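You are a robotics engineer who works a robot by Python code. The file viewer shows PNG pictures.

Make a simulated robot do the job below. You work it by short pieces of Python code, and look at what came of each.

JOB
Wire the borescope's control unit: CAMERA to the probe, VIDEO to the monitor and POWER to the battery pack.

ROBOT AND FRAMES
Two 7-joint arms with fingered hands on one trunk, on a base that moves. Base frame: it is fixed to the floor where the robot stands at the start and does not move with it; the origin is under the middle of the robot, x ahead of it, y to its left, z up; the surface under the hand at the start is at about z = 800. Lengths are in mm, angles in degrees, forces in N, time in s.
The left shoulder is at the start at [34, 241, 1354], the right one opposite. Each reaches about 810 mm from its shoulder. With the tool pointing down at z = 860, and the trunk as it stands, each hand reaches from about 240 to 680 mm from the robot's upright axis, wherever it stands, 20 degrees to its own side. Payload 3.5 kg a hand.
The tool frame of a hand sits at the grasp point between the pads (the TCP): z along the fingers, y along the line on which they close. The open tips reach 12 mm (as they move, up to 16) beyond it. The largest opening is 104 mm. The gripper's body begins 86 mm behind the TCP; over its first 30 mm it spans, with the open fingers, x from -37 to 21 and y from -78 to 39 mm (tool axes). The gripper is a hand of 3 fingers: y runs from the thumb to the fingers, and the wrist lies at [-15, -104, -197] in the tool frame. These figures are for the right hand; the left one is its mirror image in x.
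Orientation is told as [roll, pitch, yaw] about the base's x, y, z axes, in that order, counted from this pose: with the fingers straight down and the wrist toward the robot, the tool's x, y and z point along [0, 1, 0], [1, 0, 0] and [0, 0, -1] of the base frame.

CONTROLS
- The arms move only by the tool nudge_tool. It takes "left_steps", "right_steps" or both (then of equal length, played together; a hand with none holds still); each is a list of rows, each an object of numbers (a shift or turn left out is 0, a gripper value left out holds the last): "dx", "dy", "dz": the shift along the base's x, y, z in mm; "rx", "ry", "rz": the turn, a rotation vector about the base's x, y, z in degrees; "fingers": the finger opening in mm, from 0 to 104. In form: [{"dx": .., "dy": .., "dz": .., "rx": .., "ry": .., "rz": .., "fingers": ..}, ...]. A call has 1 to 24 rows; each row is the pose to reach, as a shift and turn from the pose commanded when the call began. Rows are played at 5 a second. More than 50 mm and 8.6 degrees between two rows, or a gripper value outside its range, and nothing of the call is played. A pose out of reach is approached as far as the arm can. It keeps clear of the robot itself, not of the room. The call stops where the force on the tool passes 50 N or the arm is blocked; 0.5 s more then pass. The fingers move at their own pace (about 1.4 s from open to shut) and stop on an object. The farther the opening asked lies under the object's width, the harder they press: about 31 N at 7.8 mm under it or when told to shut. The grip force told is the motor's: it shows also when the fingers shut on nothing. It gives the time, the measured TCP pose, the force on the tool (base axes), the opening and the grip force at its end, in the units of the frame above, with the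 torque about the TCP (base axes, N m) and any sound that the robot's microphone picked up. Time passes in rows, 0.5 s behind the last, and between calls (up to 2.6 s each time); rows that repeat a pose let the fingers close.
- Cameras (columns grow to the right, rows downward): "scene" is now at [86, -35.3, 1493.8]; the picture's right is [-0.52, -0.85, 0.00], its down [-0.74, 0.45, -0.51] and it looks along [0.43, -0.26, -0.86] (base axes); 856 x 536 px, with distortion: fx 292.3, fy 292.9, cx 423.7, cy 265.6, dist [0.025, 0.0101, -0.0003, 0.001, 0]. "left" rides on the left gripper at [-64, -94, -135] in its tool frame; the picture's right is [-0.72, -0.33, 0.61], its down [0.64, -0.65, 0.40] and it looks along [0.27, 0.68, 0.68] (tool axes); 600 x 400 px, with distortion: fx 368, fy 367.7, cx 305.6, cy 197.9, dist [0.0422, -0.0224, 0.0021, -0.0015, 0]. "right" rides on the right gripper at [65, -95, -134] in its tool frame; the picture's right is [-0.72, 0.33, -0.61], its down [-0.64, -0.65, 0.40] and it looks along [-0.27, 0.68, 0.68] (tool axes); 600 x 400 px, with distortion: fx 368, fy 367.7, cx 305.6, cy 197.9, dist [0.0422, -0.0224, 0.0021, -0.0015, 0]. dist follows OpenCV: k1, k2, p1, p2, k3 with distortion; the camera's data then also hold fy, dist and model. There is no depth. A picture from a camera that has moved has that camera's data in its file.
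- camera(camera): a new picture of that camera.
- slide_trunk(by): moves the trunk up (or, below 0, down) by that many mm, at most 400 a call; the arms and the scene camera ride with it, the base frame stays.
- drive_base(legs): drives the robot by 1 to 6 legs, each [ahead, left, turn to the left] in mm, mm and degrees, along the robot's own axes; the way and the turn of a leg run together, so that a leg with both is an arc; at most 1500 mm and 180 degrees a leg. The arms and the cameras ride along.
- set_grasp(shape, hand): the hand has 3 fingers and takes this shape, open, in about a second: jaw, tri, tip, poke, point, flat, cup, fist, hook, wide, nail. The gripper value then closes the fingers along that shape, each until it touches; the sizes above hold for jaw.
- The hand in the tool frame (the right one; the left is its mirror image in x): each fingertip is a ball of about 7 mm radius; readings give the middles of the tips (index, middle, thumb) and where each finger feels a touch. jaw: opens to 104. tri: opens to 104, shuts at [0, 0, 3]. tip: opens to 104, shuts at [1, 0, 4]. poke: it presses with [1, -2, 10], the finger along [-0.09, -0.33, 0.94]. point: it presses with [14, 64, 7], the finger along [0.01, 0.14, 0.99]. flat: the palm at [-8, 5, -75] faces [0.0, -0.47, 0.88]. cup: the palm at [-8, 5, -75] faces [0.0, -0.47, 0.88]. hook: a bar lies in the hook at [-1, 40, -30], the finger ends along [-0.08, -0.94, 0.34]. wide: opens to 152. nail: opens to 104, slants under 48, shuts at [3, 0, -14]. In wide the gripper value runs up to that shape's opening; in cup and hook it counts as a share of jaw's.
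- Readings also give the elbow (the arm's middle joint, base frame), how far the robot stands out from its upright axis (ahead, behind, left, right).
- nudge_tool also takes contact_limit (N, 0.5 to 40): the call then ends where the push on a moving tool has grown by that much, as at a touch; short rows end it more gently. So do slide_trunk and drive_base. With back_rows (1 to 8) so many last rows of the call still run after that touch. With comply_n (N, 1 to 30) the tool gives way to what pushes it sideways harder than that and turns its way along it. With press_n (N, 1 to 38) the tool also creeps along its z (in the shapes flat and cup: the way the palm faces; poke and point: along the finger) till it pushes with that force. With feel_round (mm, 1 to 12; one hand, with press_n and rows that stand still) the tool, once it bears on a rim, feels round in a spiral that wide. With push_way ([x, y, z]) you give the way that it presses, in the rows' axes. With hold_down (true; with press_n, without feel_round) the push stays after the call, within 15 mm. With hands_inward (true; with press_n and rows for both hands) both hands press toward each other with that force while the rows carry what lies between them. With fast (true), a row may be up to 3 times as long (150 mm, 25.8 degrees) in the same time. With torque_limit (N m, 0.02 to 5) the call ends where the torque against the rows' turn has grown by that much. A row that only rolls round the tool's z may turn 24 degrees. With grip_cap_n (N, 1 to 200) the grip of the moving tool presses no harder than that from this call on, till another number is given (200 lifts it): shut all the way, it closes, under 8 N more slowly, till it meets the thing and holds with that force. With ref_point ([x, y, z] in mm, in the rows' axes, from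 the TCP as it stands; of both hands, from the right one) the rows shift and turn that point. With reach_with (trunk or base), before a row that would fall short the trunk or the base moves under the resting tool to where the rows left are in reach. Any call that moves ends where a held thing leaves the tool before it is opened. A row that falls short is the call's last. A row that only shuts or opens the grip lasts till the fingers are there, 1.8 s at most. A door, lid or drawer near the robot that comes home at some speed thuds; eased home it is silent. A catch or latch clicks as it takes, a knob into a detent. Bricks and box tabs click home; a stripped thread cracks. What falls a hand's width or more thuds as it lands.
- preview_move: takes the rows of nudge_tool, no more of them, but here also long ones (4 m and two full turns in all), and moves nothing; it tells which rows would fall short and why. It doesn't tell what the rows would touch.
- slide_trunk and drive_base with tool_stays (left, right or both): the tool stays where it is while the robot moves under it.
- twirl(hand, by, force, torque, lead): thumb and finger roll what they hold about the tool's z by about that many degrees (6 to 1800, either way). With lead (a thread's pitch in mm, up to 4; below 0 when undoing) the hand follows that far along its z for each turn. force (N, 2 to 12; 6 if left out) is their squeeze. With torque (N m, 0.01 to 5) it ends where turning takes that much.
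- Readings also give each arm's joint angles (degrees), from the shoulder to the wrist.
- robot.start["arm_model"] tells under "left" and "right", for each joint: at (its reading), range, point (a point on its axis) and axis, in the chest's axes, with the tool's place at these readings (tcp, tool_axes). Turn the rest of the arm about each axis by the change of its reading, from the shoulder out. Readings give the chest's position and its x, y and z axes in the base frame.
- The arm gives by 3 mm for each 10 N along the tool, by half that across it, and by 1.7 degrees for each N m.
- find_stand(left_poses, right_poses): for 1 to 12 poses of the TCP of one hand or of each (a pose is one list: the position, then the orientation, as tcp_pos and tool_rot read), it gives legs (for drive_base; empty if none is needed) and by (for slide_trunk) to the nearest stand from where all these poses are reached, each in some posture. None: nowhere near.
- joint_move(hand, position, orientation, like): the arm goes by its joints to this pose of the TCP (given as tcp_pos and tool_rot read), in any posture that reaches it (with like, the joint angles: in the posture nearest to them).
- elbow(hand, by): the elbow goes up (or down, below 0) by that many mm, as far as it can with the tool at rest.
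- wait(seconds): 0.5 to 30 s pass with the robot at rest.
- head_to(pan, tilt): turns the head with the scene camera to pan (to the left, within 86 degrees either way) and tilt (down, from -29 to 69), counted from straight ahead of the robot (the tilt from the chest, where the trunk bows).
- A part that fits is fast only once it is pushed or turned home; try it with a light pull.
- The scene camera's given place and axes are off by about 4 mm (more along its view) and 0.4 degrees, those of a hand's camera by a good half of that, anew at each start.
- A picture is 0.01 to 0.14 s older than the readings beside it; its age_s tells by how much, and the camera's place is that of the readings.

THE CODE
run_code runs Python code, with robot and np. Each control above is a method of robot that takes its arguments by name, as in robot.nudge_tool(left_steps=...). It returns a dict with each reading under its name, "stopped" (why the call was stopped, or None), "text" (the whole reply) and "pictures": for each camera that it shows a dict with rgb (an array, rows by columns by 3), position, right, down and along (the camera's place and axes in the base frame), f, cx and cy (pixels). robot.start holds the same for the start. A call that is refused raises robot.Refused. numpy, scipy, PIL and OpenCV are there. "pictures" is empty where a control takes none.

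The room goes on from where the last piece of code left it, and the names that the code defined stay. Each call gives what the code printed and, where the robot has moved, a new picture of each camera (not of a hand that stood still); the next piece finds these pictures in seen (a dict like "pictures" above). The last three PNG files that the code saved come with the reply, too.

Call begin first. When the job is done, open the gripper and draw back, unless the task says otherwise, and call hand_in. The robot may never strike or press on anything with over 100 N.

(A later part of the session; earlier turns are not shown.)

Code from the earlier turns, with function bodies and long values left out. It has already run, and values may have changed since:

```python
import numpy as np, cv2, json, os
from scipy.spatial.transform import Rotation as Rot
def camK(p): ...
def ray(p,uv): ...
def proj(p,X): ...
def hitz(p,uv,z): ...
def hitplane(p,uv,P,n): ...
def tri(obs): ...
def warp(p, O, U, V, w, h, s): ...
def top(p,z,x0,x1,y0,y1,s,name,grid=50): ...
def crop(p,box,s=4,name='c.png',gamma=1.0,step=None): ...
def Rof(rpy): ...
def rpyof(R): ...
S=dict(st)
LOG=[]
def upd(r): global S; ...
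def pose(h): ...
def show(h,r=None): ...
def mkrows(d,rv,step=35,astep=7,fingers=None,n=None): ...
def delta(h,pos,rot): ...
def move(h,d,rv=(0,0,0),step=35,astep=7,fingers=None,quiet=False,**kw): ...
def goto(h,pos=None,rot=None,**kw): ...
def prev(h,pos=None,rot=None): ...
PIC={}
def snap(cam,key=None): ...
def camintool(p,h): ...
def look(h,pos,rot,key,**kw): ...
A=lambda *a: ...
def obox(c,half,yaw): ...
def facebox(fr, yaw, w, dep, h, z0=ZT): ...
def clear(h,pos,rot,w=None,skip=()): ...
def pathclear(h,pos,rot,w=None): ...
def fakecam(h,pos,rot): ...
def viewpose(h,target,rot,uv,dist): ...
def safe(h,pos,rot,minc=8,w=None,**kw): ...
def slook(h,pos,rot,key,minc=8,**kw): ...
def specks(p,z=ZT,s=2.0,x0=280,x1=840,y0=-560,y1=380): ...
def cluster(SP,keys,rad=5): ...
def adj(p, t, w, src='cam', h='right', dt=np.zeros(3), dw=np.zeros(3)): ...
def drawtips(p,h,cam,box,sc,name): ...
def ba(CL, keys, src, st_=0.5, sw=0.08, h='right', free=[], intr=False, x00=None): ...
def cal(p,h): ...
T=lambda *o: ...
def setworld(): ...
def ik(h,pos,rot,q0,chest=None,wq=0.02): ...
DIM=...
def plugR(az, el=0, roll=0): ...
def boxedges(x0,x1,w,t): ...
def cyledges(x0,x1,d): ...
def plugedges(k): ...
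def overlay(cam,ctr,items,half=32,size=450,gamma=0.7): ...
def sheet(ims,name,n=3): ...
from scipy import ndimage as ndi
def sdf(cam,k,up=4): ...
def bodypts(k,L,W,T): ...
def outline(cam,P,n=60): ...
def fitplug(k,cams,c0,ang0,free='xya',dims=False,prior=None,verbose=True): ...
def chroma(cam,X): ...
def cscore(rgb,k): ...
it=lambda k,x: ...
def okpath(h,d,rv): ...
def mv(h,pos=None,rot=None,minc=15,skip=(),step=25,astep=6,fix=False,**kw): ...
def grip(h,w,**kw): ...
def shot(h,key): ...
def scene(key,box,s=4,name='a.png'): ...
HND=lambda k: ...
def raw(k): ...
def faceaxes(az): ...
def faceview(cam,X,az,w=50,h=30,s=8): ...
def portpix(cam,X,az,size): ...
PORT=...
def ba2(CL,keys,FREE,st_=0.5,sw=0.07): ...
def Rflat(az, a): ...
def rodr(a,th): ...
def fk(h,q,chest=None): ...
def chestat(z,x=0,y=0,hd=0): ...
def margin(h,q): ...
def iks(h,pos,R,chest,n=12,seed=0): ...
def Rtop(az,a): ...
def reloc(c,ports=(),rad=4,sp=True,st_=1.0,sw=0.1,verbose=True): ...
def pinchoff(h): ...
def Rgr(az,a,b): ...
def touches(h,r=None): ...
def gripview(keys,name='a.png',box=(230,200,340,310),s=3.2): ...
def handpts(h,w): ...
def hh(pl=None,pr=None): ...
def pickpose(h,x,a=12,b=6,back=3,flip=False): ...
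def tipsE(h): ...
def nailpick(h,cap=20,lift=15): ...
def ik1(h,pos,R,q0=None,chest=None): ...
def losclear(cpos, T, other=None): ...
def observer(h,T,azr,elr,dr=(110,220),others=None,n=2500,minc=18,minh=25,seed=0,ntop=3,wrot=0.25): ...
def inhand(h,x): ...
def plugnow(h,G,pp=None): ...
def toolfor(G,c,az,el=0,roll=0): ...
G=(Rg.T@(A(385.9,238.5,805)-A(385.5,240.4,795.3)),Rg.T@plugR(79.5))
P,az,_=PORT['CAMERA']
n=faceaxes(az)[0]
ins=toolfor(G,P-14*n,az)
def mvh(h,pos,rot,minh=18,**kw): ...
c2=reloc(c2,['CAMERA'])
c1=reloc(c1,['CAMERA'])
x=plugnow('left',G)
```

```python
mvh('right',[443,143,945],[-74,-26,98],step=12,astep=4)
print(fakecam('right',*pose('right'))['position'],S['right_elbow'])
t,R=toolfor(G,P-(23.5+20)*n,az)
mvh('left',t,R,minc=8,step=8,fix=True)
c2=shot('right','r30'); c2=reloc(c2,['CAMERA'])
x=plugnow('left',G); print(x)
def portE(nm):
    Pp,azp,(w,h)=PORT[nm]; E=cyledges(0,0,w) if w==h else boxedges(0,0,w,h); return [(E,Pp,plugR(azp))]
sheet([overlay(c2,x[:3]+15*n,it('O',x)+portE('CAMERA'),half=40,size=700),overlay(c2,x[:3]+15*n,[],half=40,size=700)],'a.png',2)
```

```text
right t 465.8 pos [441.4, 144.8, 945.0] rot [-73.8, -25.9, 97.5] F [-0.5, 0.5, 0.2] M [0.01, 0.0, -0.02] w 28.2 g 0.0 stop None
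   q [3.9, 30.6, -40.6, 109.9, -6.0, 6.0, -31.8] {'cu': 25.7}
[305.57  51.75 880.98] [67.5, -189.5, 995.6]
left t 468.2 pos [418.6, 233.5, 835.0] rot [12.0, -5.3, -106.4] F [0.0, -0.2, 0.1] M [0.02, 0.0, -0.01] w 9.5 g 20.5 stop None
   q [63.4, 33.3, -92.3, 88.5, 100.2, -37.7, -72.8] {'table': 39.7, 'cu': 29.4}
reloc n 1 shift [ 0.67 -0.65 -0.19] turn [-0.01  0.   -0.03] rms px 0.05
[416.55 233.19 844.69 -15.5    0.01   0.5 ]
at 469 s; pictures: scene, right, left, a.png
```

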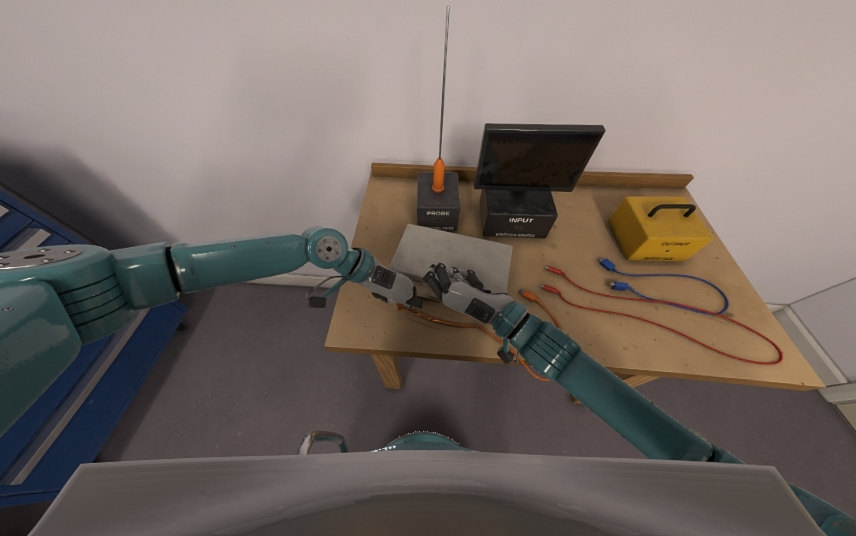

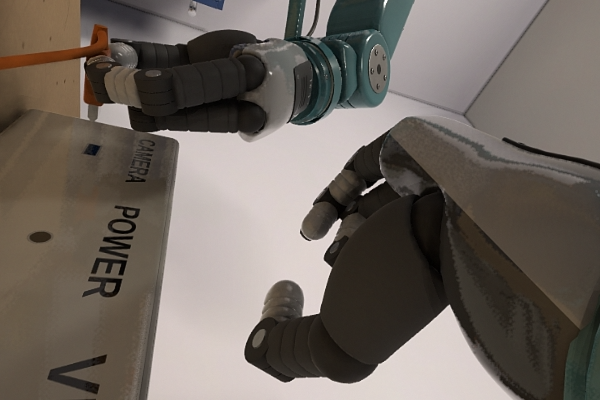

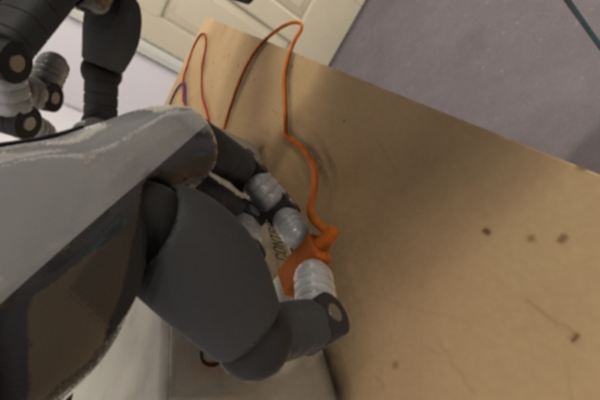

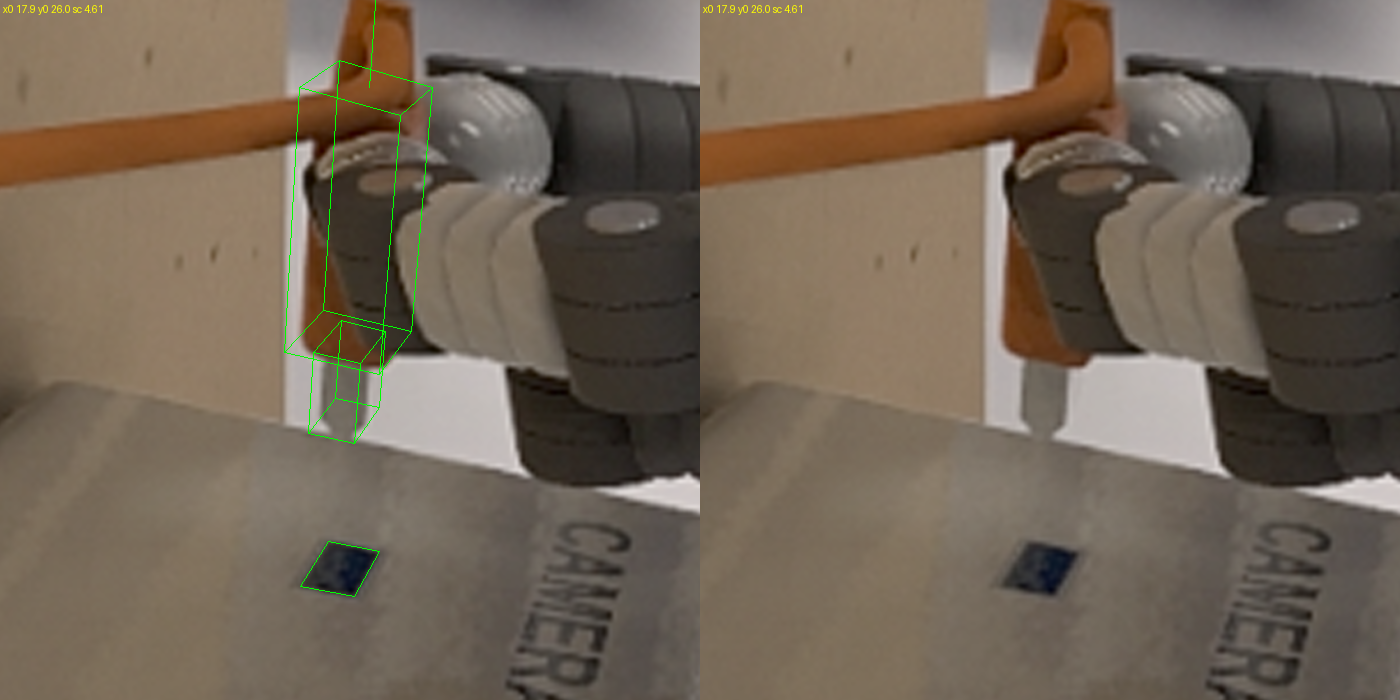

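```python
PIC['m0']=PIC['r30']; MV=[(c2,pose('left'))]
cam=cal('r30','right')
for cc,azz in [((365,235,915),-15.5),((365,225,935),-50),((370,215,900),-85)]:
    t,R=toolfor(G,cc,azz); print(proj(cam,cc),np.linalg.norm(A(*cc)-cam['position']).round(),hh((t,R)),min(clear('left',t,R).values()),ik1('left',t,R))
```

```text
[[260.3   22.16]] 202.0 29.3 89.3 (array([ 70.8 ,  42.13, -95.46, 110.82,  88.77, -36.76, -51.24]), 4.210993069075376e-05)
[[300.76  44.45]] 197.0 32.7 76.9 (array([ 73.53,  30.72, -90.41,  93.77, 114.35, -63.77, -93.77]), 8.462160354117942e-05)
[[227.11  39.87]] 183.0 22.9 40.6 (array([  68.08,   11.65,  -84.18,   67.45,  107.99,  -93.63, -125.13]), 0.00017216952792858787)
at 469 s; pictures: none, as the robot has not moved
```

```python
t,R=toolfor(G,[385,240,850],-15.5); mvh('left',t,R,minc=8,step=10)
ims=[]
for i,(cc,azz) in enumerate([((378,243,915),-15.5),((372,235,930),-50),((378,225,890),-80)]):
    t,R=toolfor(G,cc,azz); mvh('left',t,R,step=12,astep=5,minh=15)
    upd(robot.wait(seconds=1)); c=shot('right','m%d'%(i+1)); MV.append((c,pose('left')))
    x=plugnow('left',G); ims.append(overlay(c,x[:3]+5*plugR(*x[3:])[:,0],it('O',x),half=30,size=480)); ims.append(overlay(c,x[:3]+5*plugR(*x[3:])[:,0],[],half=30,size=480))
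sheet(ims[0::2]+ims[1::2],'a.png',3)
```

```text
left t 470.0 pos [385.0, 241.3, 840.5] rot [11.9, -5.8, -106.3] F [0.2, -0.1, 1.2] M [0.01, -0.01, -0.02] w 9.5 g 20.3 stop None
   q [63.9, 37.8, -95.4, 97.3, 95.7, -34.1, -66.7] {'table': 39.0, 'cu': 28.3}
left t 471.6 pos [381.3, 243.3, 904.8] rot [11.9, -5.8, -106.3] F [-0.4, -0.2, 0.1] M [-0.01, 0.0, 0.01] w 9.5 g 20.1 stop None
   q [71.3, 42.1, -94.9, 107.8, 93.7, -37.7, -56.4] {}
left t 475.0 pos [374.6, 233.9, 921.6] rot [11.9, -5.9, -141.0] F [0.0, -0.1, -0.5] M [0.02, 0.0, 0.02] w 9.4 g 20.6 stop None
   q [72.6, 31.0, -89.4, 91.7, 114.6, -65.5, -96.0] {}
left t 478.2 pos [378.5, 223.9, 878.6] rot [11.8, -5.4, -170.8] F [-0.8, -0.2, -0.6] M [0.0, -0.04, 0.0] w 9.4 g 20.2 stop None
   q [72.0, 14.0, -92.9, 67.6, 115.2, -85.8, -125.6] {'cu': 33.8}
at 480 s; pictures: scene, left, a.png
```

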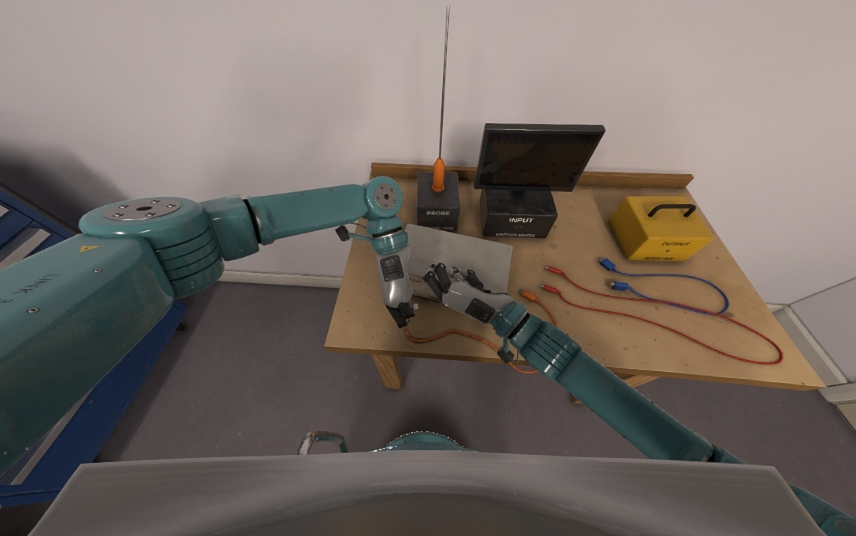

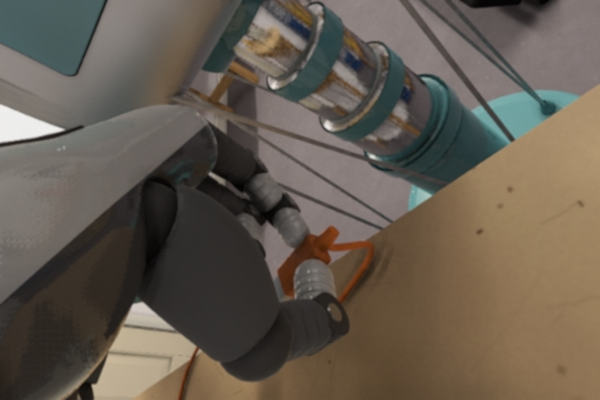

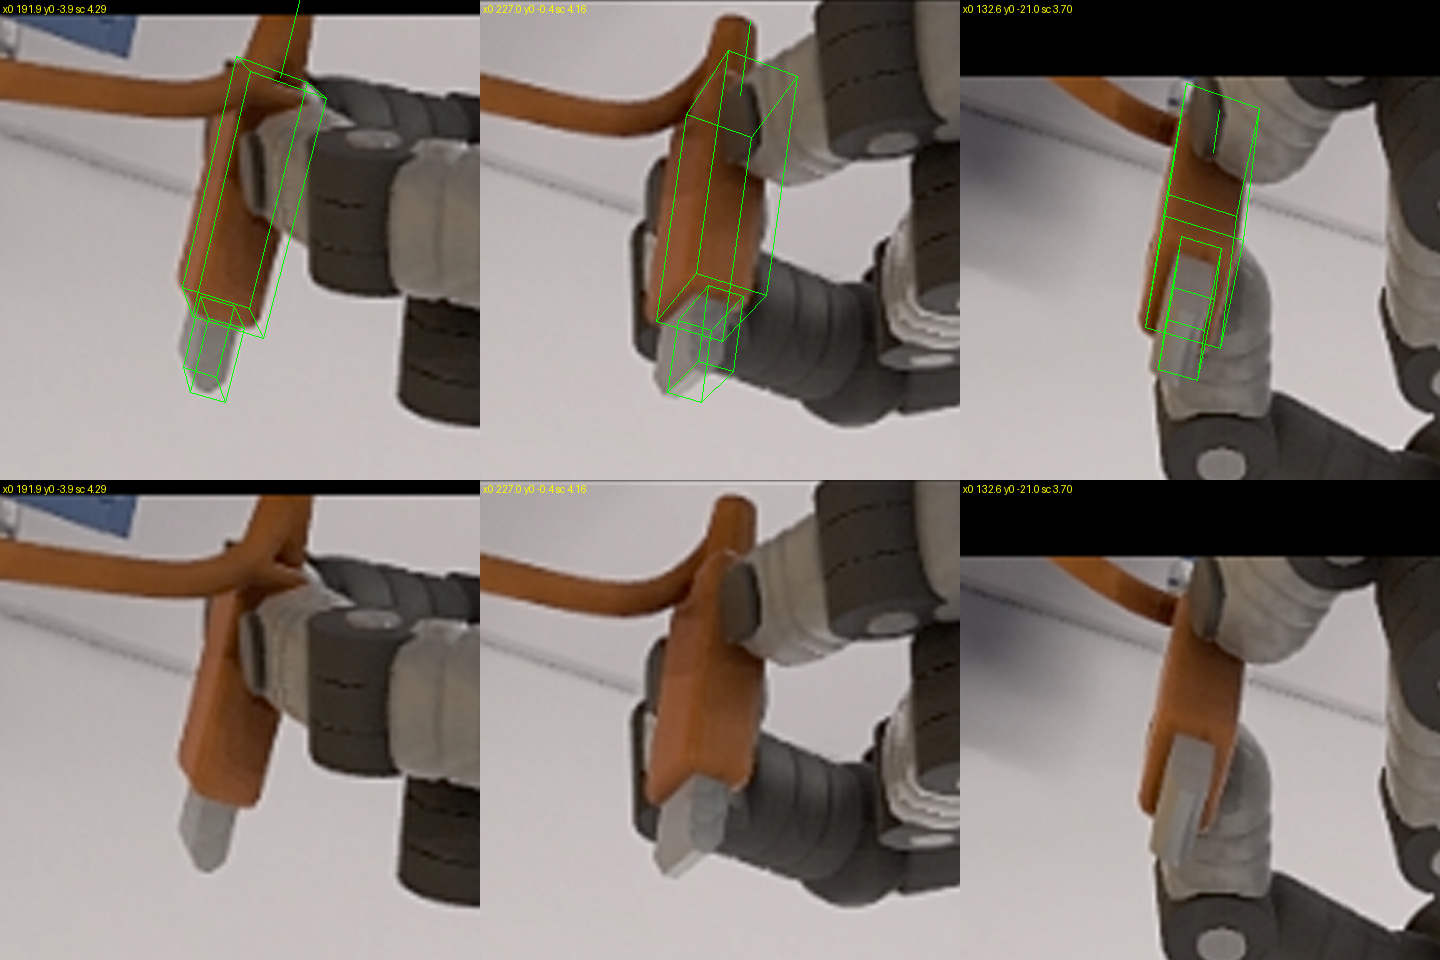

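```python
def fitG(k,views,G0,sp=1.5,sa=4.0,ss=0.6,verbose=True):
    D=DIM[k]; B=bodypts(k,D['L'],D['W'],D['T']); nv=len(views)
    def mk(v): return (G0[0]+G0[1]@v[:3],G0[1]@Rot.from_rotvec(v[3:6],degrees=True).as_matrix())
    def res(v):
        g=mk(v); r=[]
        for i,(cam,(p,R)) in enumerate(views):
            F,up=sdf(cam,k); sh=v[6+2*i]*cam['right']+v[7+2*i]*cam['down']
            o=outline(cam,(B@g[1].T+g[0])@R.T+p+sh,80)
            ok=(o[:,0]>1)&(o[:,0]<598)&(o[:,1]>1)&(o[:,1]<398)
            r.append(ndi.map_coordinates(F,[(o[:,1]+.5)*up-.5,(o[:,0]+.5)*up-.5],order=1,mode='nearest')*ok)
        return np.concatenate(r)
    v=np.zeros(6+2*nv); sg=np.r_[[sp]*3,[sa]*3,[ss]*(2*nv)]
    for fs in(2.5,1.5,1.0,0.8):
        for it_ in range(8):
            r=res(v); J=np.array([(res(v+e)-res(v-e))/0.3 for e in np.eye(len(v))*0.15]).T
            w=1/(1+(r/fs)**2)**2/1.5**2
            v=v-np.linalg.solve(J.T@(J*w[:,None])+np.diag(1/sg**2),J.T@(w*r)+v/sg**2)
    if verbose: print('dG (plug axes) mm',v[:3],'roll,pitch,yaw',v[3:6],'shifts',v[6:],'inl',np.mean(np.abs(r)<1).round(2))
    return mk(v),v
G1,v=fitG('O',MV,G)
ims=[]
for i,(c,pp) in enumerate(MV):
    x=plugnow('left',G1,pp); x[:3]+=v[6+2*i]*c['right']+v[7+2*i]*c['down']; ims.append(overlay(c,x[:3]+5*plugR(*x[3:])[:,0],it('O',x),half=28,size=560))
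sheet(ims,'a.png',2)
```

```text
dG (plug axes) mm [ 0.35  2.99 -0.32] roll,pitch,yaw [ 2.49 -0.97  0.37] shifts [ 1.1   0.45 -0.18 -0.24 -0.88 -0.17 -0.25 -0.07] inl 0.5
at 480 s; pictures: a.png
```

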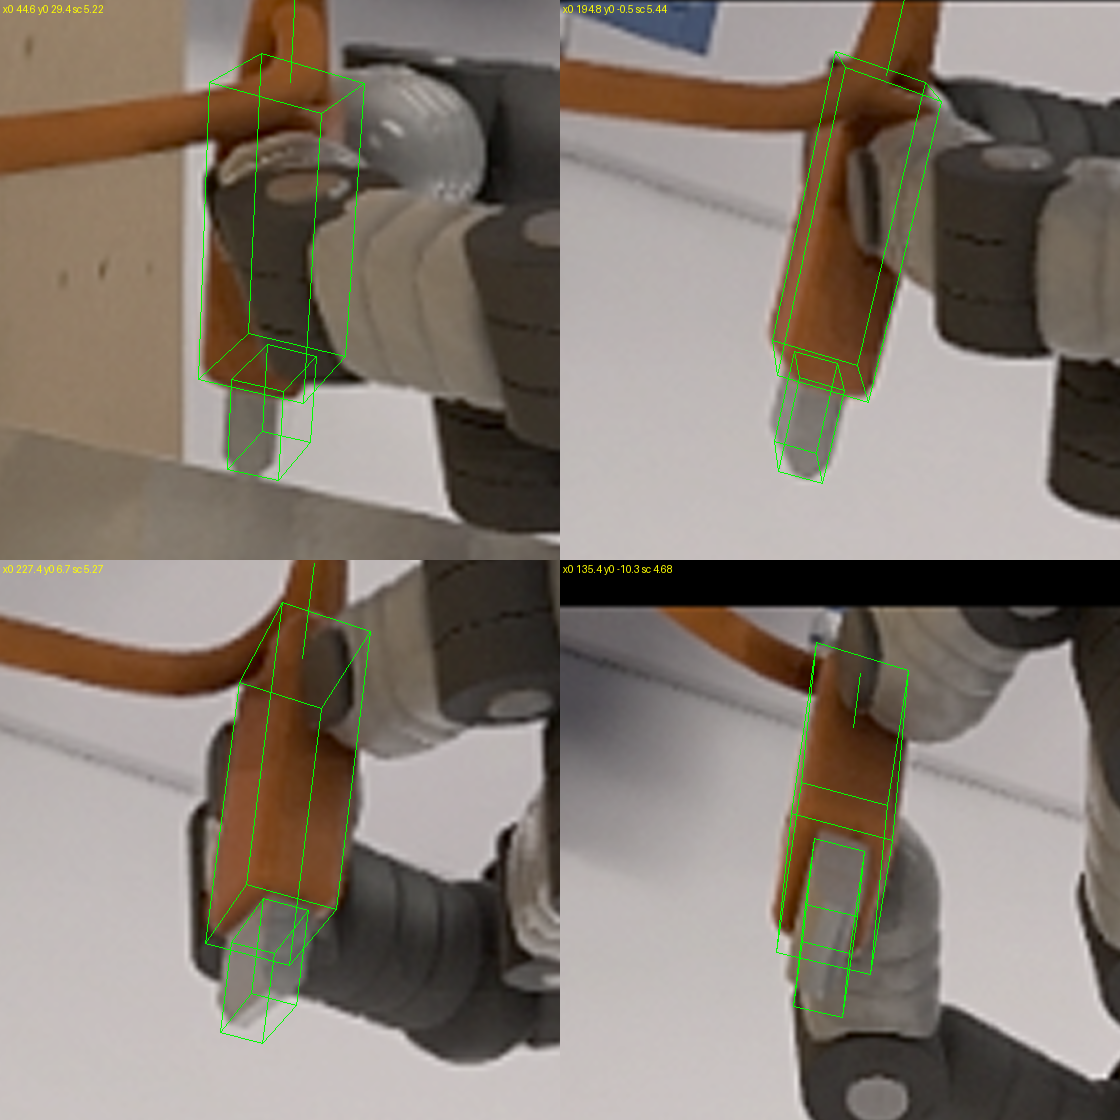

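```python
def modG(G,d=(0,0,0),r=(0,0,0)): return (G[0]+G[1]@np.array(d,float),G[1]@Rot.from_rotvec(np.array(r,float),degrees=True).as_matrix())
G=modG(G,(0.2,2.4,-0.3),(-2,-0.5,0)); print(G[0])
t,R=toolfor(G,[385,240,870],-15.5); mvh('left',t,R,step=12,astep=5,minh=12)
NT=23.2
t,R=toolfor(G,P-(NT+15)*n,az); mvh('left',t,R,minc=8,step=8,fix=True)
t,R=toolfor(G,P-(NT+4)*n,az); mvh('left',t,R,minc=3,step=3,contact_limit=3,minh=12)
c2=shot('right','t1'); c2=reloc(c2,['CAMERA','POWER'])
x=plugnow('left',G); print(x, x[:3]+NT*n-P)
sheet([overlay(c2,P-8*n,it('O',x)+portE('CAMERA'),half=22,size=700),overlay(c2,P-8*n,[],half=22,size=700)],'a.png',2)
```

```text
[ 0.4  -0.68 -9.65]
left t 482.7 pos [384.4, 238.3, 861.6] rot [11.7, -4.2, -106.1] F [-0.5, -0.5, 0.1] M [-0.01, 0.0, 0.0] w 9.4 g 20.0 stop None
   q [67.7, 38.2, -96.7, 101.5, 91.5, -35.4, -58.8] {'cu': 33.8}
left t 485.1 pos [423.2, 231.0, 836.5] rot [11.4, -3.9, -106.4] F [0.1, 0.3, -0.3] M [-0.05, 0.0, -0.02] w 9.4 g 20.1 stop None
   q [64.9, 31.9, -93.2, 87.7, 98.8, -38.5, -70.1] {'cu': 24.1}
left t 486.4 pos [432.3, 227.5, 835.6] rot [11.4, -3.9, -106.4] F [1.0, -1.4, 0.3] M [0.02, -0.04, 0.03] w 9.4 g 20.1 stop None
   q [65.8, 30.2, -93.8, 84.8, 101.3, -38.7, -72.2] {'cu': 13.1}
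reloc n 3 shift [ 0.66 -0.74 -0.2 ] turn [-0.01 -0.   -0.02] rms px 0.12
[430.92 229.3  844.87 -15.65  -0.07  -0.09] [-4.16  1.09 -0.63]
at 487 s; pictures: scene, left, a.png
```

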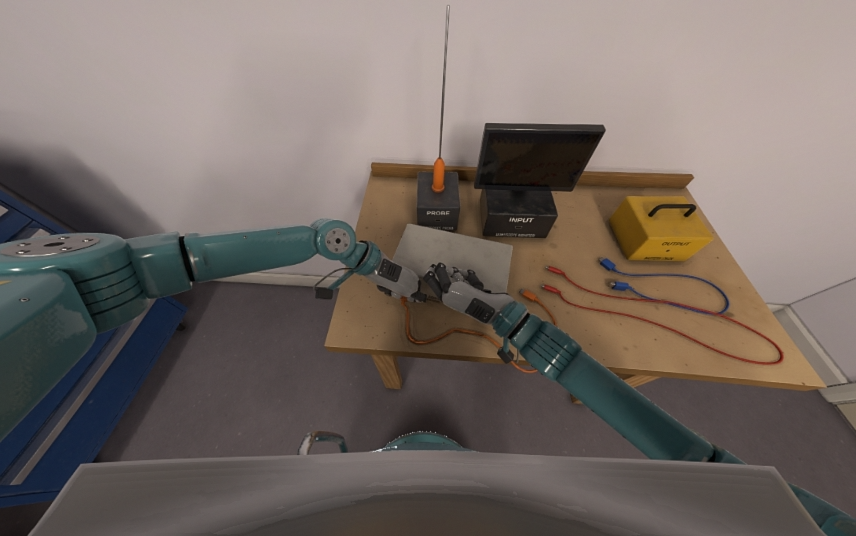

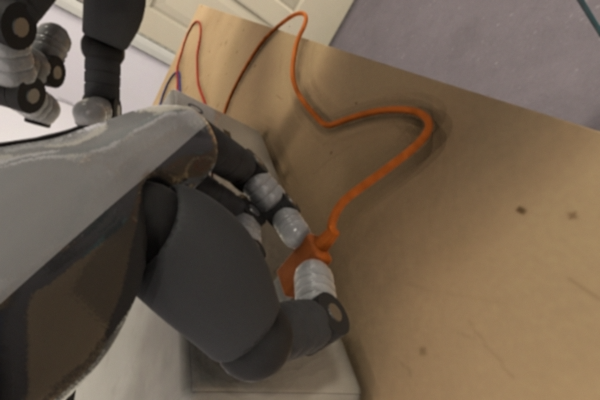

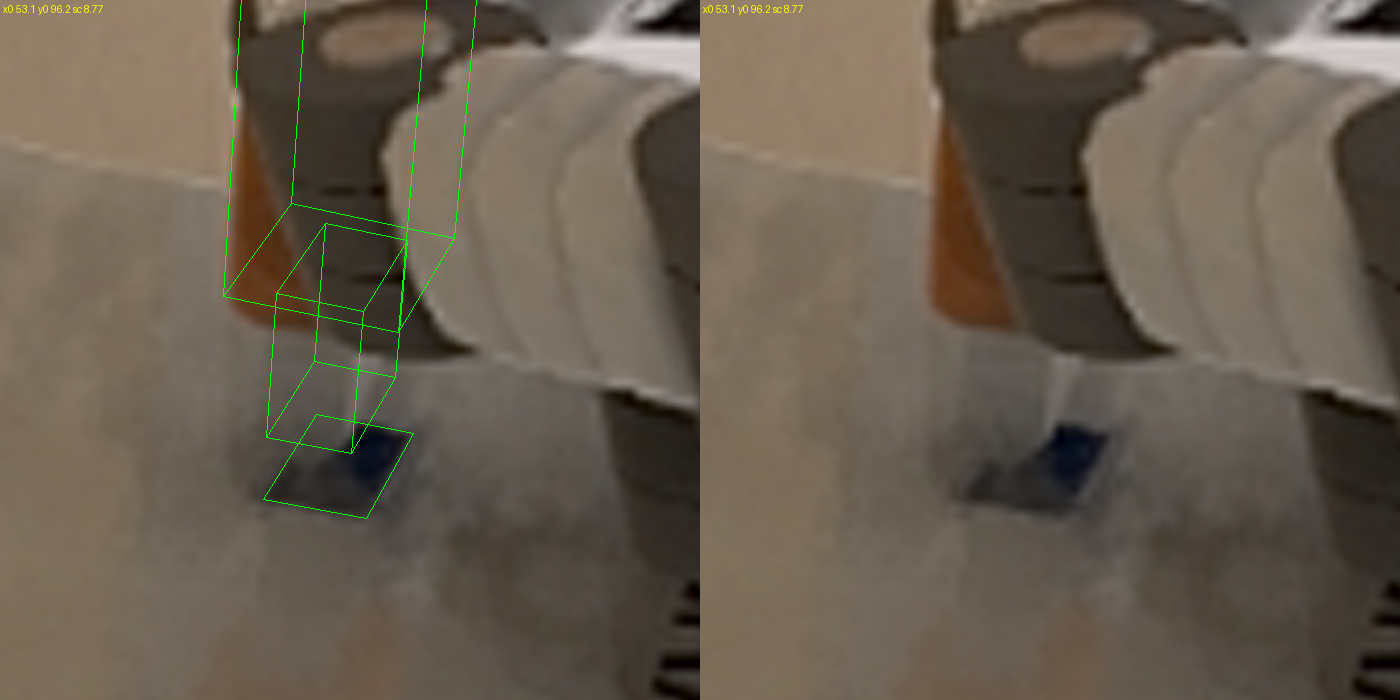

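```python
def rel(nm,h='left',g=None,nt=None):
    Pp,azp,_=PORT[nm]; n_,u_,v_=faceaxes(azp); x=plugnow(h,g or G); tip=x[:3]+(nt or NT)*plugR(*x[3:])[:,0]-Pp
    F=np.array(S[h+'_wrist_force']); print('   tip in/left/up',A(tip@n_,-tip@u_,tip[2]),'daz,el,roll',A(x[3]-azp,x[4],x[5]),'F in/left/up',A(F@n_,-F@u_,F[2]))
def extra(r):
    std=('t:','left_','right_','trunk travel','robot x','stands out','chest ','head pan','left joints','right joints')
    print('   |',' | '.join(l for l in r['text'].split('\n') if not l.startswith(std)))
def pv(nm,cam='right',half=22,ports=None,key='t1',k='O',h='left'):
    c=shot(cam,key)
    if ports: c=reloc(c,ports)
    x=plugnow(h,G); Pp=PORT[nm][0]; n_=faceaxes(PORT[nm][1])[0]
    sheet([overlay(c,Pp-8*n_,it(k,x)+portE(nm),half=half,size=600),overlay(c,Pp-8*n_,[],half=half,size=600)],'a.png',2); return c
move('left',[0,0,0.6])
r=move('left',10*n,step=0.8,contact_limit=3); rel('CAMERA'); extra(r)
upd(robot.wait(seconds=1)); rel('CAMERA')
c=pv('CAMERA',ports=['POWER'])
```

```text
left t 487.1 pos [432.0, 227.6, 835.4] rot [11.4, -3.9, -106.4] F [-0.1, 0.0, -0.2] M [0.0, 0.02, 0.0] w 9.4 g 20.3 stop None
left t 489.6 pos [437.2, 226.3, 836.1] rot [11.5, -3.9, -106.4] F [-0.1, 0.1, 0.2] M [0.0, -0.01, 0.01] w 9.2 g 20.1 stop stopped in row 10 (left hand): the force on the tool changed by as much as was asked; the commanded pose now lies on the row's line, as far along as the tool got
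   tip in/left/up [1.04 0.02 0.07] daz,el,roll [-0.14  0.03 -0.09] F in/left/up [-0.12  0.07  0.2 ]
   | stops so far: 1 | stopped in row 10 (left hand): the force on the tool changed by as much as was asked; the commanded pose now lies on the row's line, as far along as the tool got
   tip in/left/up [ 0.96 -0.01 -0.06] daz,el,roll [-0.15 -0.07 -0.09] F in/left/up [1.11 0.1  0.6 ]
reloc n 2 shift [ 0.65 -0.74 -0.03] turn [-0.04 -0.   -0.03] rms px 0.07
at 491 s; pictures: scene, left, a.png
```

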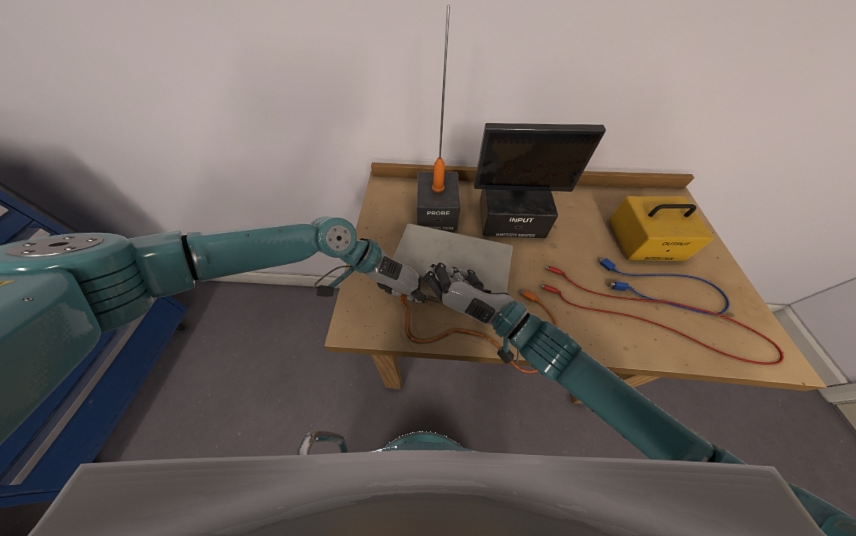

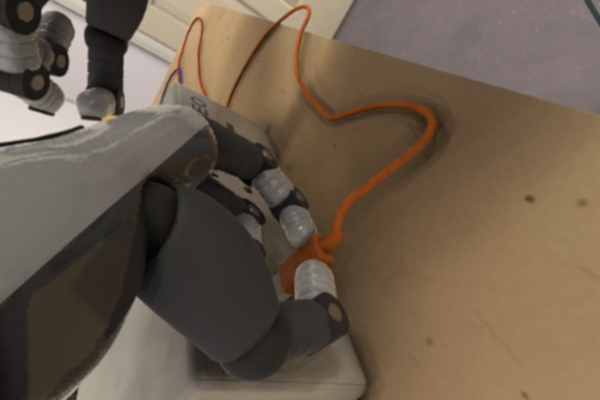

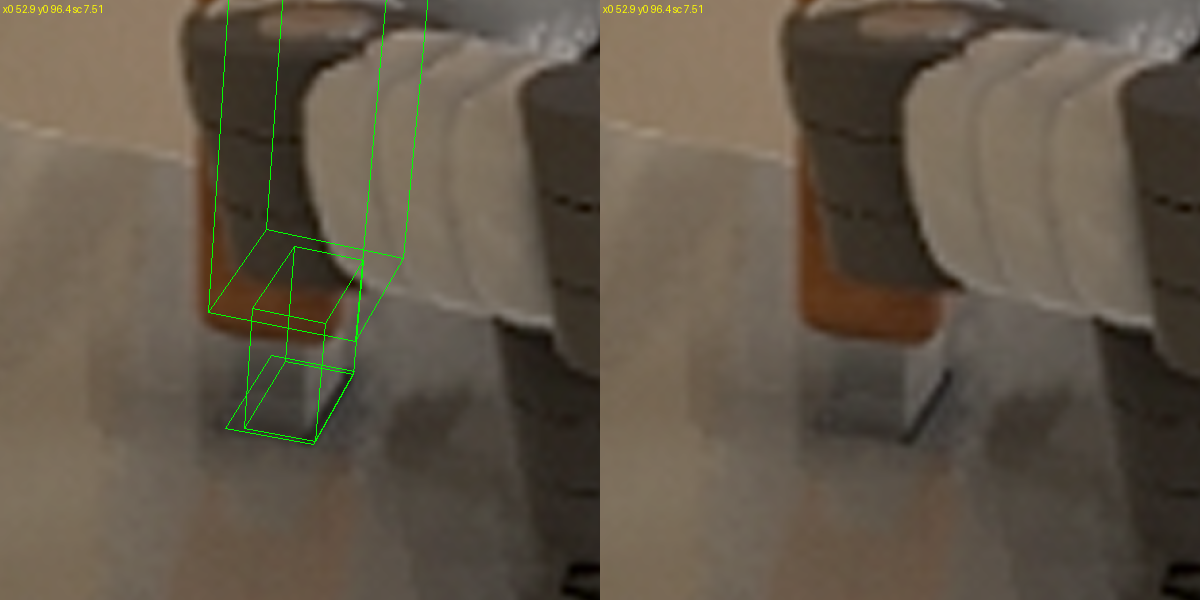

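```python
for l in LOG[-6:]: print(l['t'],l['left_tcp_pos'],l['left_fingertips'],l.get('left_touch'),l['left_wrist_force'])
r=move('left',6*n,step=0.7,contact_limit=6); rel('CAMERA'); extra(r); print(r['left_fingertips'],r.get('left_touch'))
upd(robot.wait(seconds=1)); rel('CAMERA')
c=pv('CAMERA',ports=['POWER'])
```

```text
486.4 [432.3, 227.5, 835.6] [[-3.7, 11.0, -12.9], [8.1, -1.8, -58.4], [-4.2, -14.3, -15.1]] [[-0.9, 7.4, -9.7], None, [-1.9, -9.2, -10.2]] [1.0, -1.4, 0.3]
486.9 [432.0, 227.6, 835.4] [[-3.7, 11.0, -12.9], [8.1, -1.8, -58.4], [-4.2, -14.3, -15.1]] [[-1.5, 6.9, -10.3], None, [-1.7, -8.8, -10.6]] [-0.4, 0.1, 0.4]
487.1 [432.0, 227.6, 835.4] [[-3.7, 11.0, -12.9], [8.1, -1.8, -58.4], [-4.2, -14.3, -15.1]] [[-0.6, 7.3, -9.8], None, [-2.2, -8.5, -9.7]] [-0.1, 0.0, -0.2]
489.6 [437.2, 226.3, 836.1] [[-3.7, 11.0, -12.9], [8.1, -1.8, -58.4], [-4.2, -14.3, -15.1]] [[-0.4, 7.1, -9.4], None, [-1.7, -10.3, -10.0]] [-0.1, 0.1, 0.2]
490.6 [437.1, 226.3, 836.0] [[-3.7, 11.0, -12.9], [8.1, -1.8, -58.4], [-4.2, -14.3, -15.1]] [[-1.1, 6.2, -9.7], None, [-1.9, -10.1, -9.7]] [1.1, -0.2, 0.6]
491.1 [437.1, 227.9, 836.3] [[-6.2, 11.3, -13.6], [8.1, -1.8, -58.4], [-4.2, -15.8, -14.5]] [[-5.6, 5.9, -9.9], None, [-4.3, -9.4, -10.1]] [1.2, 2.6, 0.9]
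left t 493.5 pos [438.0, 226.5, 834.8] rot [11.4, -3.7, -106.3] F [0.0, 1.9, 0.7] M [-0.02, -0.01, 0.08] w 7.5 g 20.6 stop stopped in row 9 (left hand): the force on the tool changed by as much as was asked; the commanded pose now lies on the row's line, as far along as the tool got
   tip in/left/up [ 1.77  0.43 -1.26] daz,el,roll [-0.05 -0.07  0.11] F in/left/up [-0.51  1.83  0.7 ]
   | stops so far: 1 | stopped in row 9 (left hand): the force on the tool changed by as much as was asked; the commanded pose now lies on the row's line, as far along as the tool got
[[-6.2, 11.3, -13.6], [8.1, -1.8, -58.4], [-4.2, -15.8, -14.5]] [[-7.0, 5.5, -8.6], None, [-3.8, -9.0, -10.9]]
   tip in/left/up [ 2.38 -1.4  -0.66] daz,el,roll [-0.15 -0.07  0.01] F in/left/up [-2.11  0.14  0.9 ]
reloc n 2 shift [ 0.78 -0.64 -0.22] turn [-0.02 -0.   -0.04] rms px 0.03
at 495 s; pictures: scene, a.png
```

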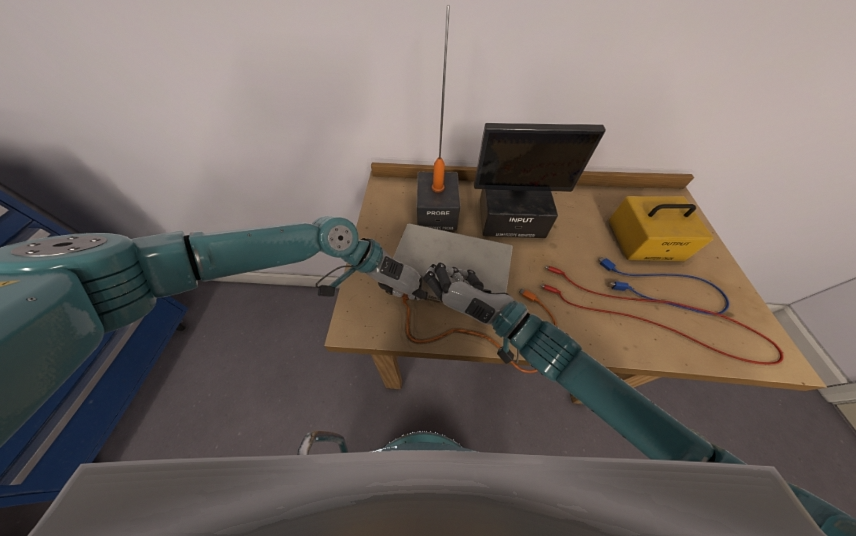

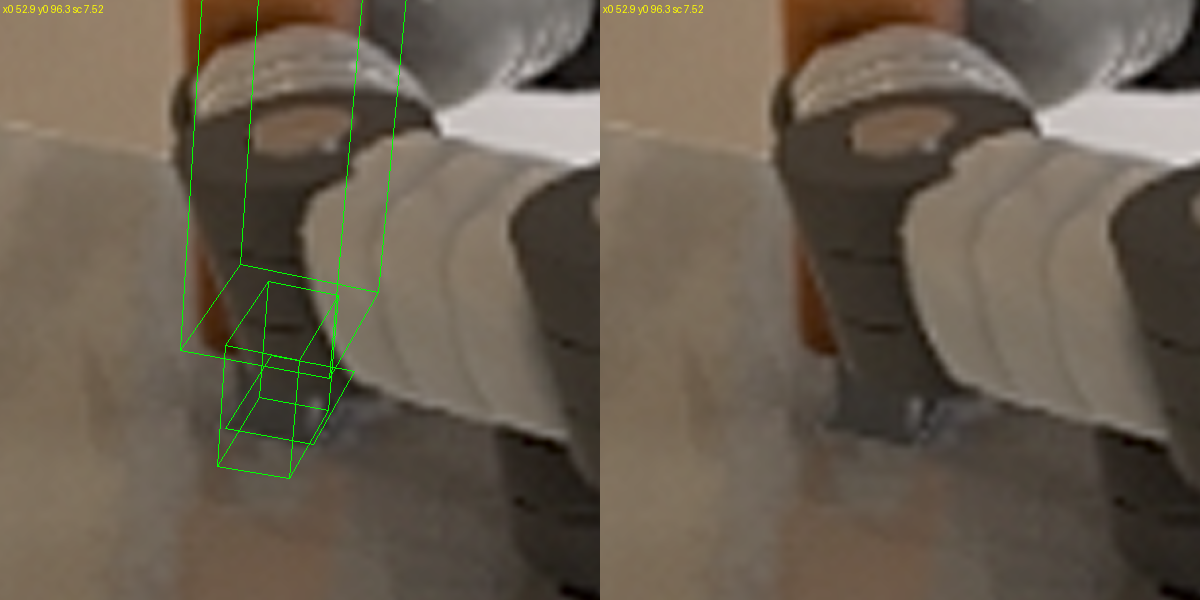

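```python
ims=[];iml=[]
for i in range(4):
    r=upd(robot.wait(seconds=0.5)); print(r['t'],r['left_tcp_pos'],r['left_fingertips'],r.get('left_touch'),r['left_wrist_force'],r['left_gripper_force'],r['left_width'])
    ims.append(np.array(crop(snap('right'),(50,50,170,170),3,None,0.7))); iml.append(np.array(crop(snap('left'),(250,190,370,310),3,None,0.7)))
sheet(ims+iml,'a.png',4)
```

```text
495.5 [438.1, 224.6, 835.4] [[-3.5, 11.1, -13.7], [8.1, -1.8, -58.4], [-5.2, -15.2, -14.1]] [[-2.2, 6.0, -9.9], None, [-2.7, -10.4, -10.2]] [-1.9, 0.6, 0.2] 19.8 7.5
496.1 [438.1, 224.6, 835.4] [[-3.5, 11.1, -13.7], [8.1, -1.8, -58.4], [-5.2, -15.2, -14.1]] [[-2.3, 5.9, -9.8], None, [-2.3, -10.1, -10.2]] [-2.7, 0.3, -0.8] 20.1 7.5
496.6 [438.1, 224.6, 835.4] [[-3.5, 11.1, -13.7], [8.1, -1.8, -58.4], [-5.2, -15.2, -14.1]] [[-2.3, 5.8, -10.4], None, [-2.9, -9.7, -10.1]] [-3.4, -0.5, 0.8] 20.4 7.5
497.1 [438.1, 224.6, 835.4] [[-3.5, 11.1, -13.7], [8.1, -1.8, -58.4], [-5.2, -15.2, -14.1]] [[-2.5, 6.5, -10.8], None, [-2.9, -9.2, -10.1]] [-3.0, 1.1, 0.8] 19.6 7.5
at 497 s; pictures: scene, a.png
```

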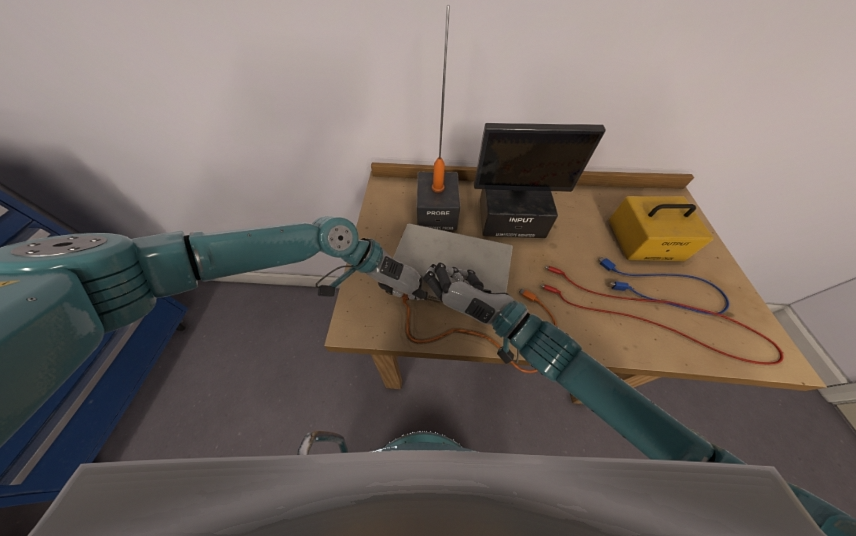

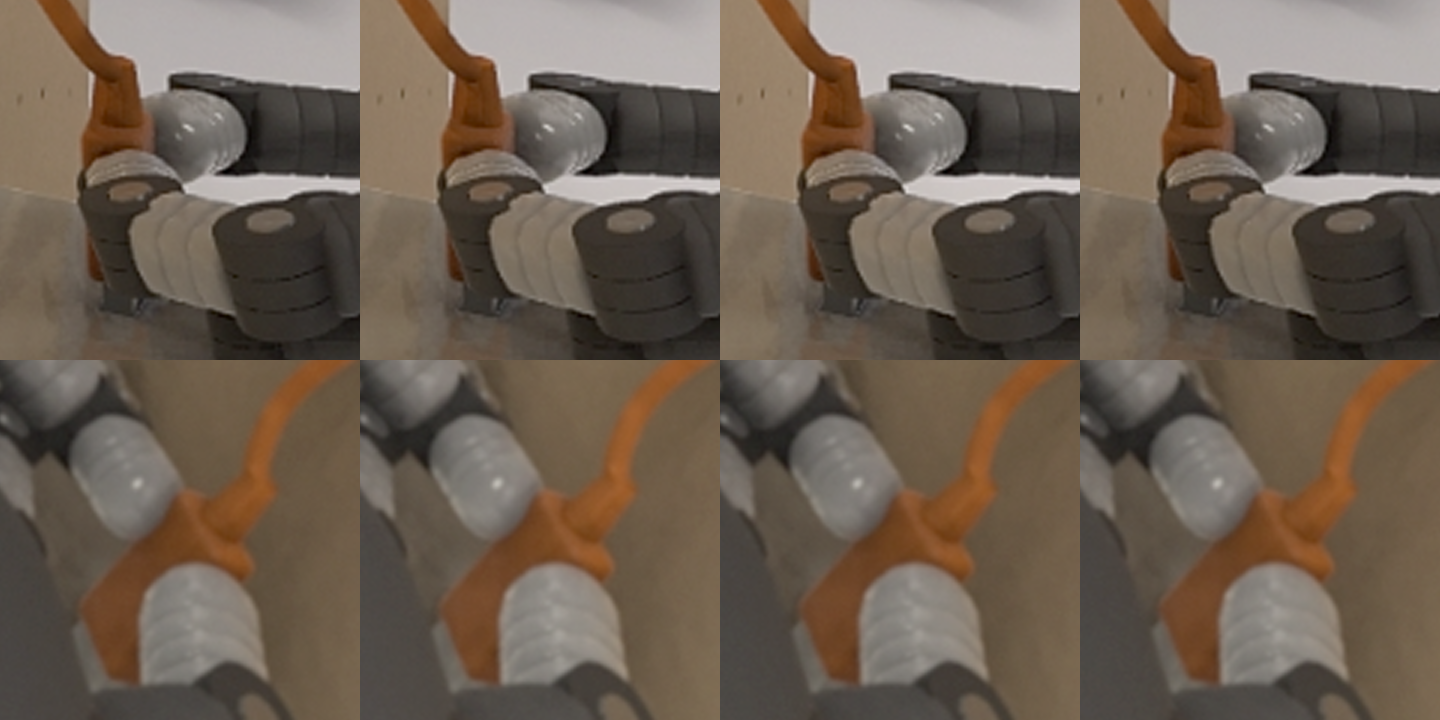

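```python
r=move('left',7*n+A(0,0,0.4),step=0.7,contact_limit=14); rel('CAMERA'); extra(r); print(r['left_fingertips'],r.get('left_touch'))
upd(robot.wait(seconds=1)); rel('CAMERA')
c=pv('CAMERA',ports=['POWER'],half=30)
```

```text
left t 499.6 pos [439.8, 224.4, 835.8] rot [11.1, -3.7, -106.6] F [-12.1, 0.5, 1.4] M [0.04, -0.14, 0.03] w 8.2 g 19.9 stop None
   tip in/left/up [ 4.12 -1.23 -0.37] daz,el,roll [-0.37 -0.37  0.11] F in/left/up [-11.79  -2.75   1.4 ]
   | stops so far: 1
[[-2.8, 11.4, -12.5], [8.1, -1.8, -58.4], [-5.8, -15.1, -14.8]] [[-2.3, 5.8, -10.9], None, [-2.6, -9.8, -8.9]]
   tip in/left/up [ 4.09 -1.14 -0.47] daz,el,roll [-0.37 -0.37  0.11] F in/left/up [-11.57  -2.07   0.7 ]
reloc n 2 shift [ 0.27 -0.34  0.69] turn [ 0.   -0.01 -0.01] rms px 0.03
at 501 s; pictures: scene, a.png
```

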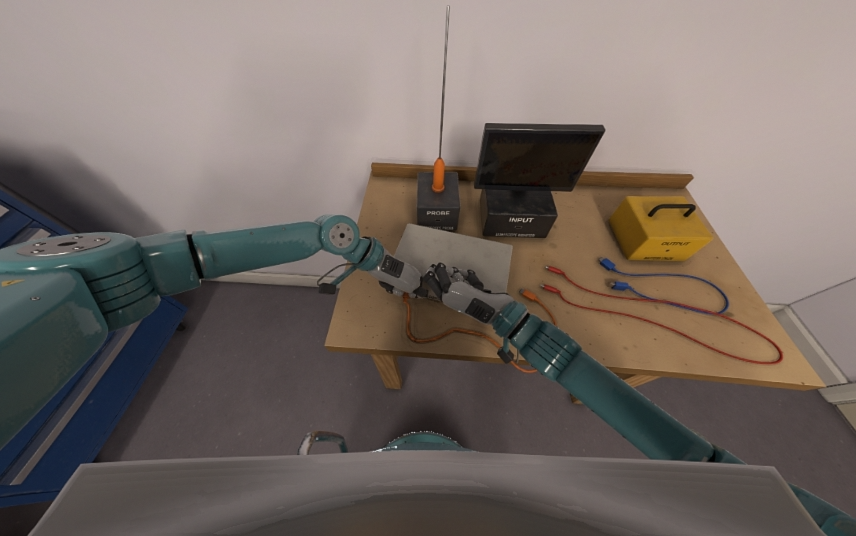

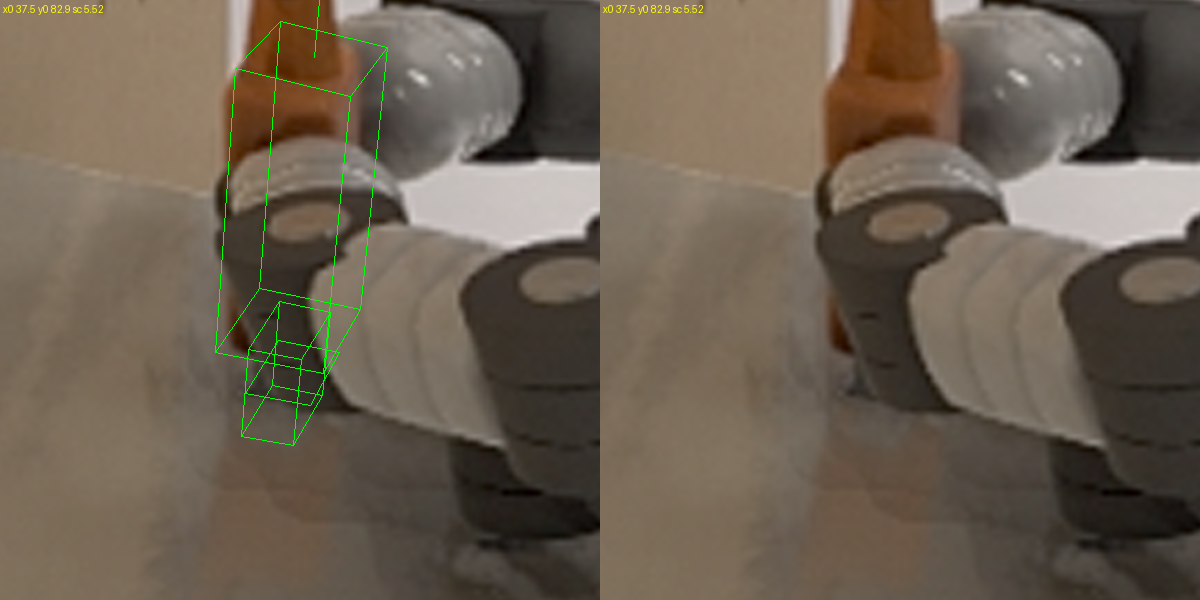

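```python
r=move('left',-4*n,step=1); upd(robot.wait(seconds=1)); rel('CAMERA')
cr=shot('right','t1'); cr=reloc(cr,['POWER']); cl=shot('left','t2'); cl=reloc(cl)
xi=np.r_[P-(NT-4.5)*n,az,0,0]
sheet([overlay(cr,xi[:3],it('O',xi),half=30,size=600),overlay(cr,xi[:3],[],half=30,size=600),overlay(cl,xi[:3],it('O',xi),half=30,size=600),overlay(cl,xi[:3],[],half=30,size=600)],'a.png',2)
```

```text
left t 502.1 pos [441.2, 226.0, 835.1] rot [11.4, -3.7, -106.3] F [-5.0, 2.7, 0.5] M [-0.03, -0.03, 0.09] w 8.2 g 19.9 stop None
   tip in/left/up [ 4.91  0.73 -0.66] daz,el,roll [ 0.05 -0.07  0.01] F in/left/up [-4.44  3.65 -0.8 ]
reloc n 2 shift [0.06 0.22 0.32] turn [ 0.02 -0.01 -0.  ] rms px 0.03
reloc n 5 shift [-0.18  0.35 -0.13] turn [-0.    0.01  0.  ] rms px 0.06
at 504 s; pictures: scene, a.png
```

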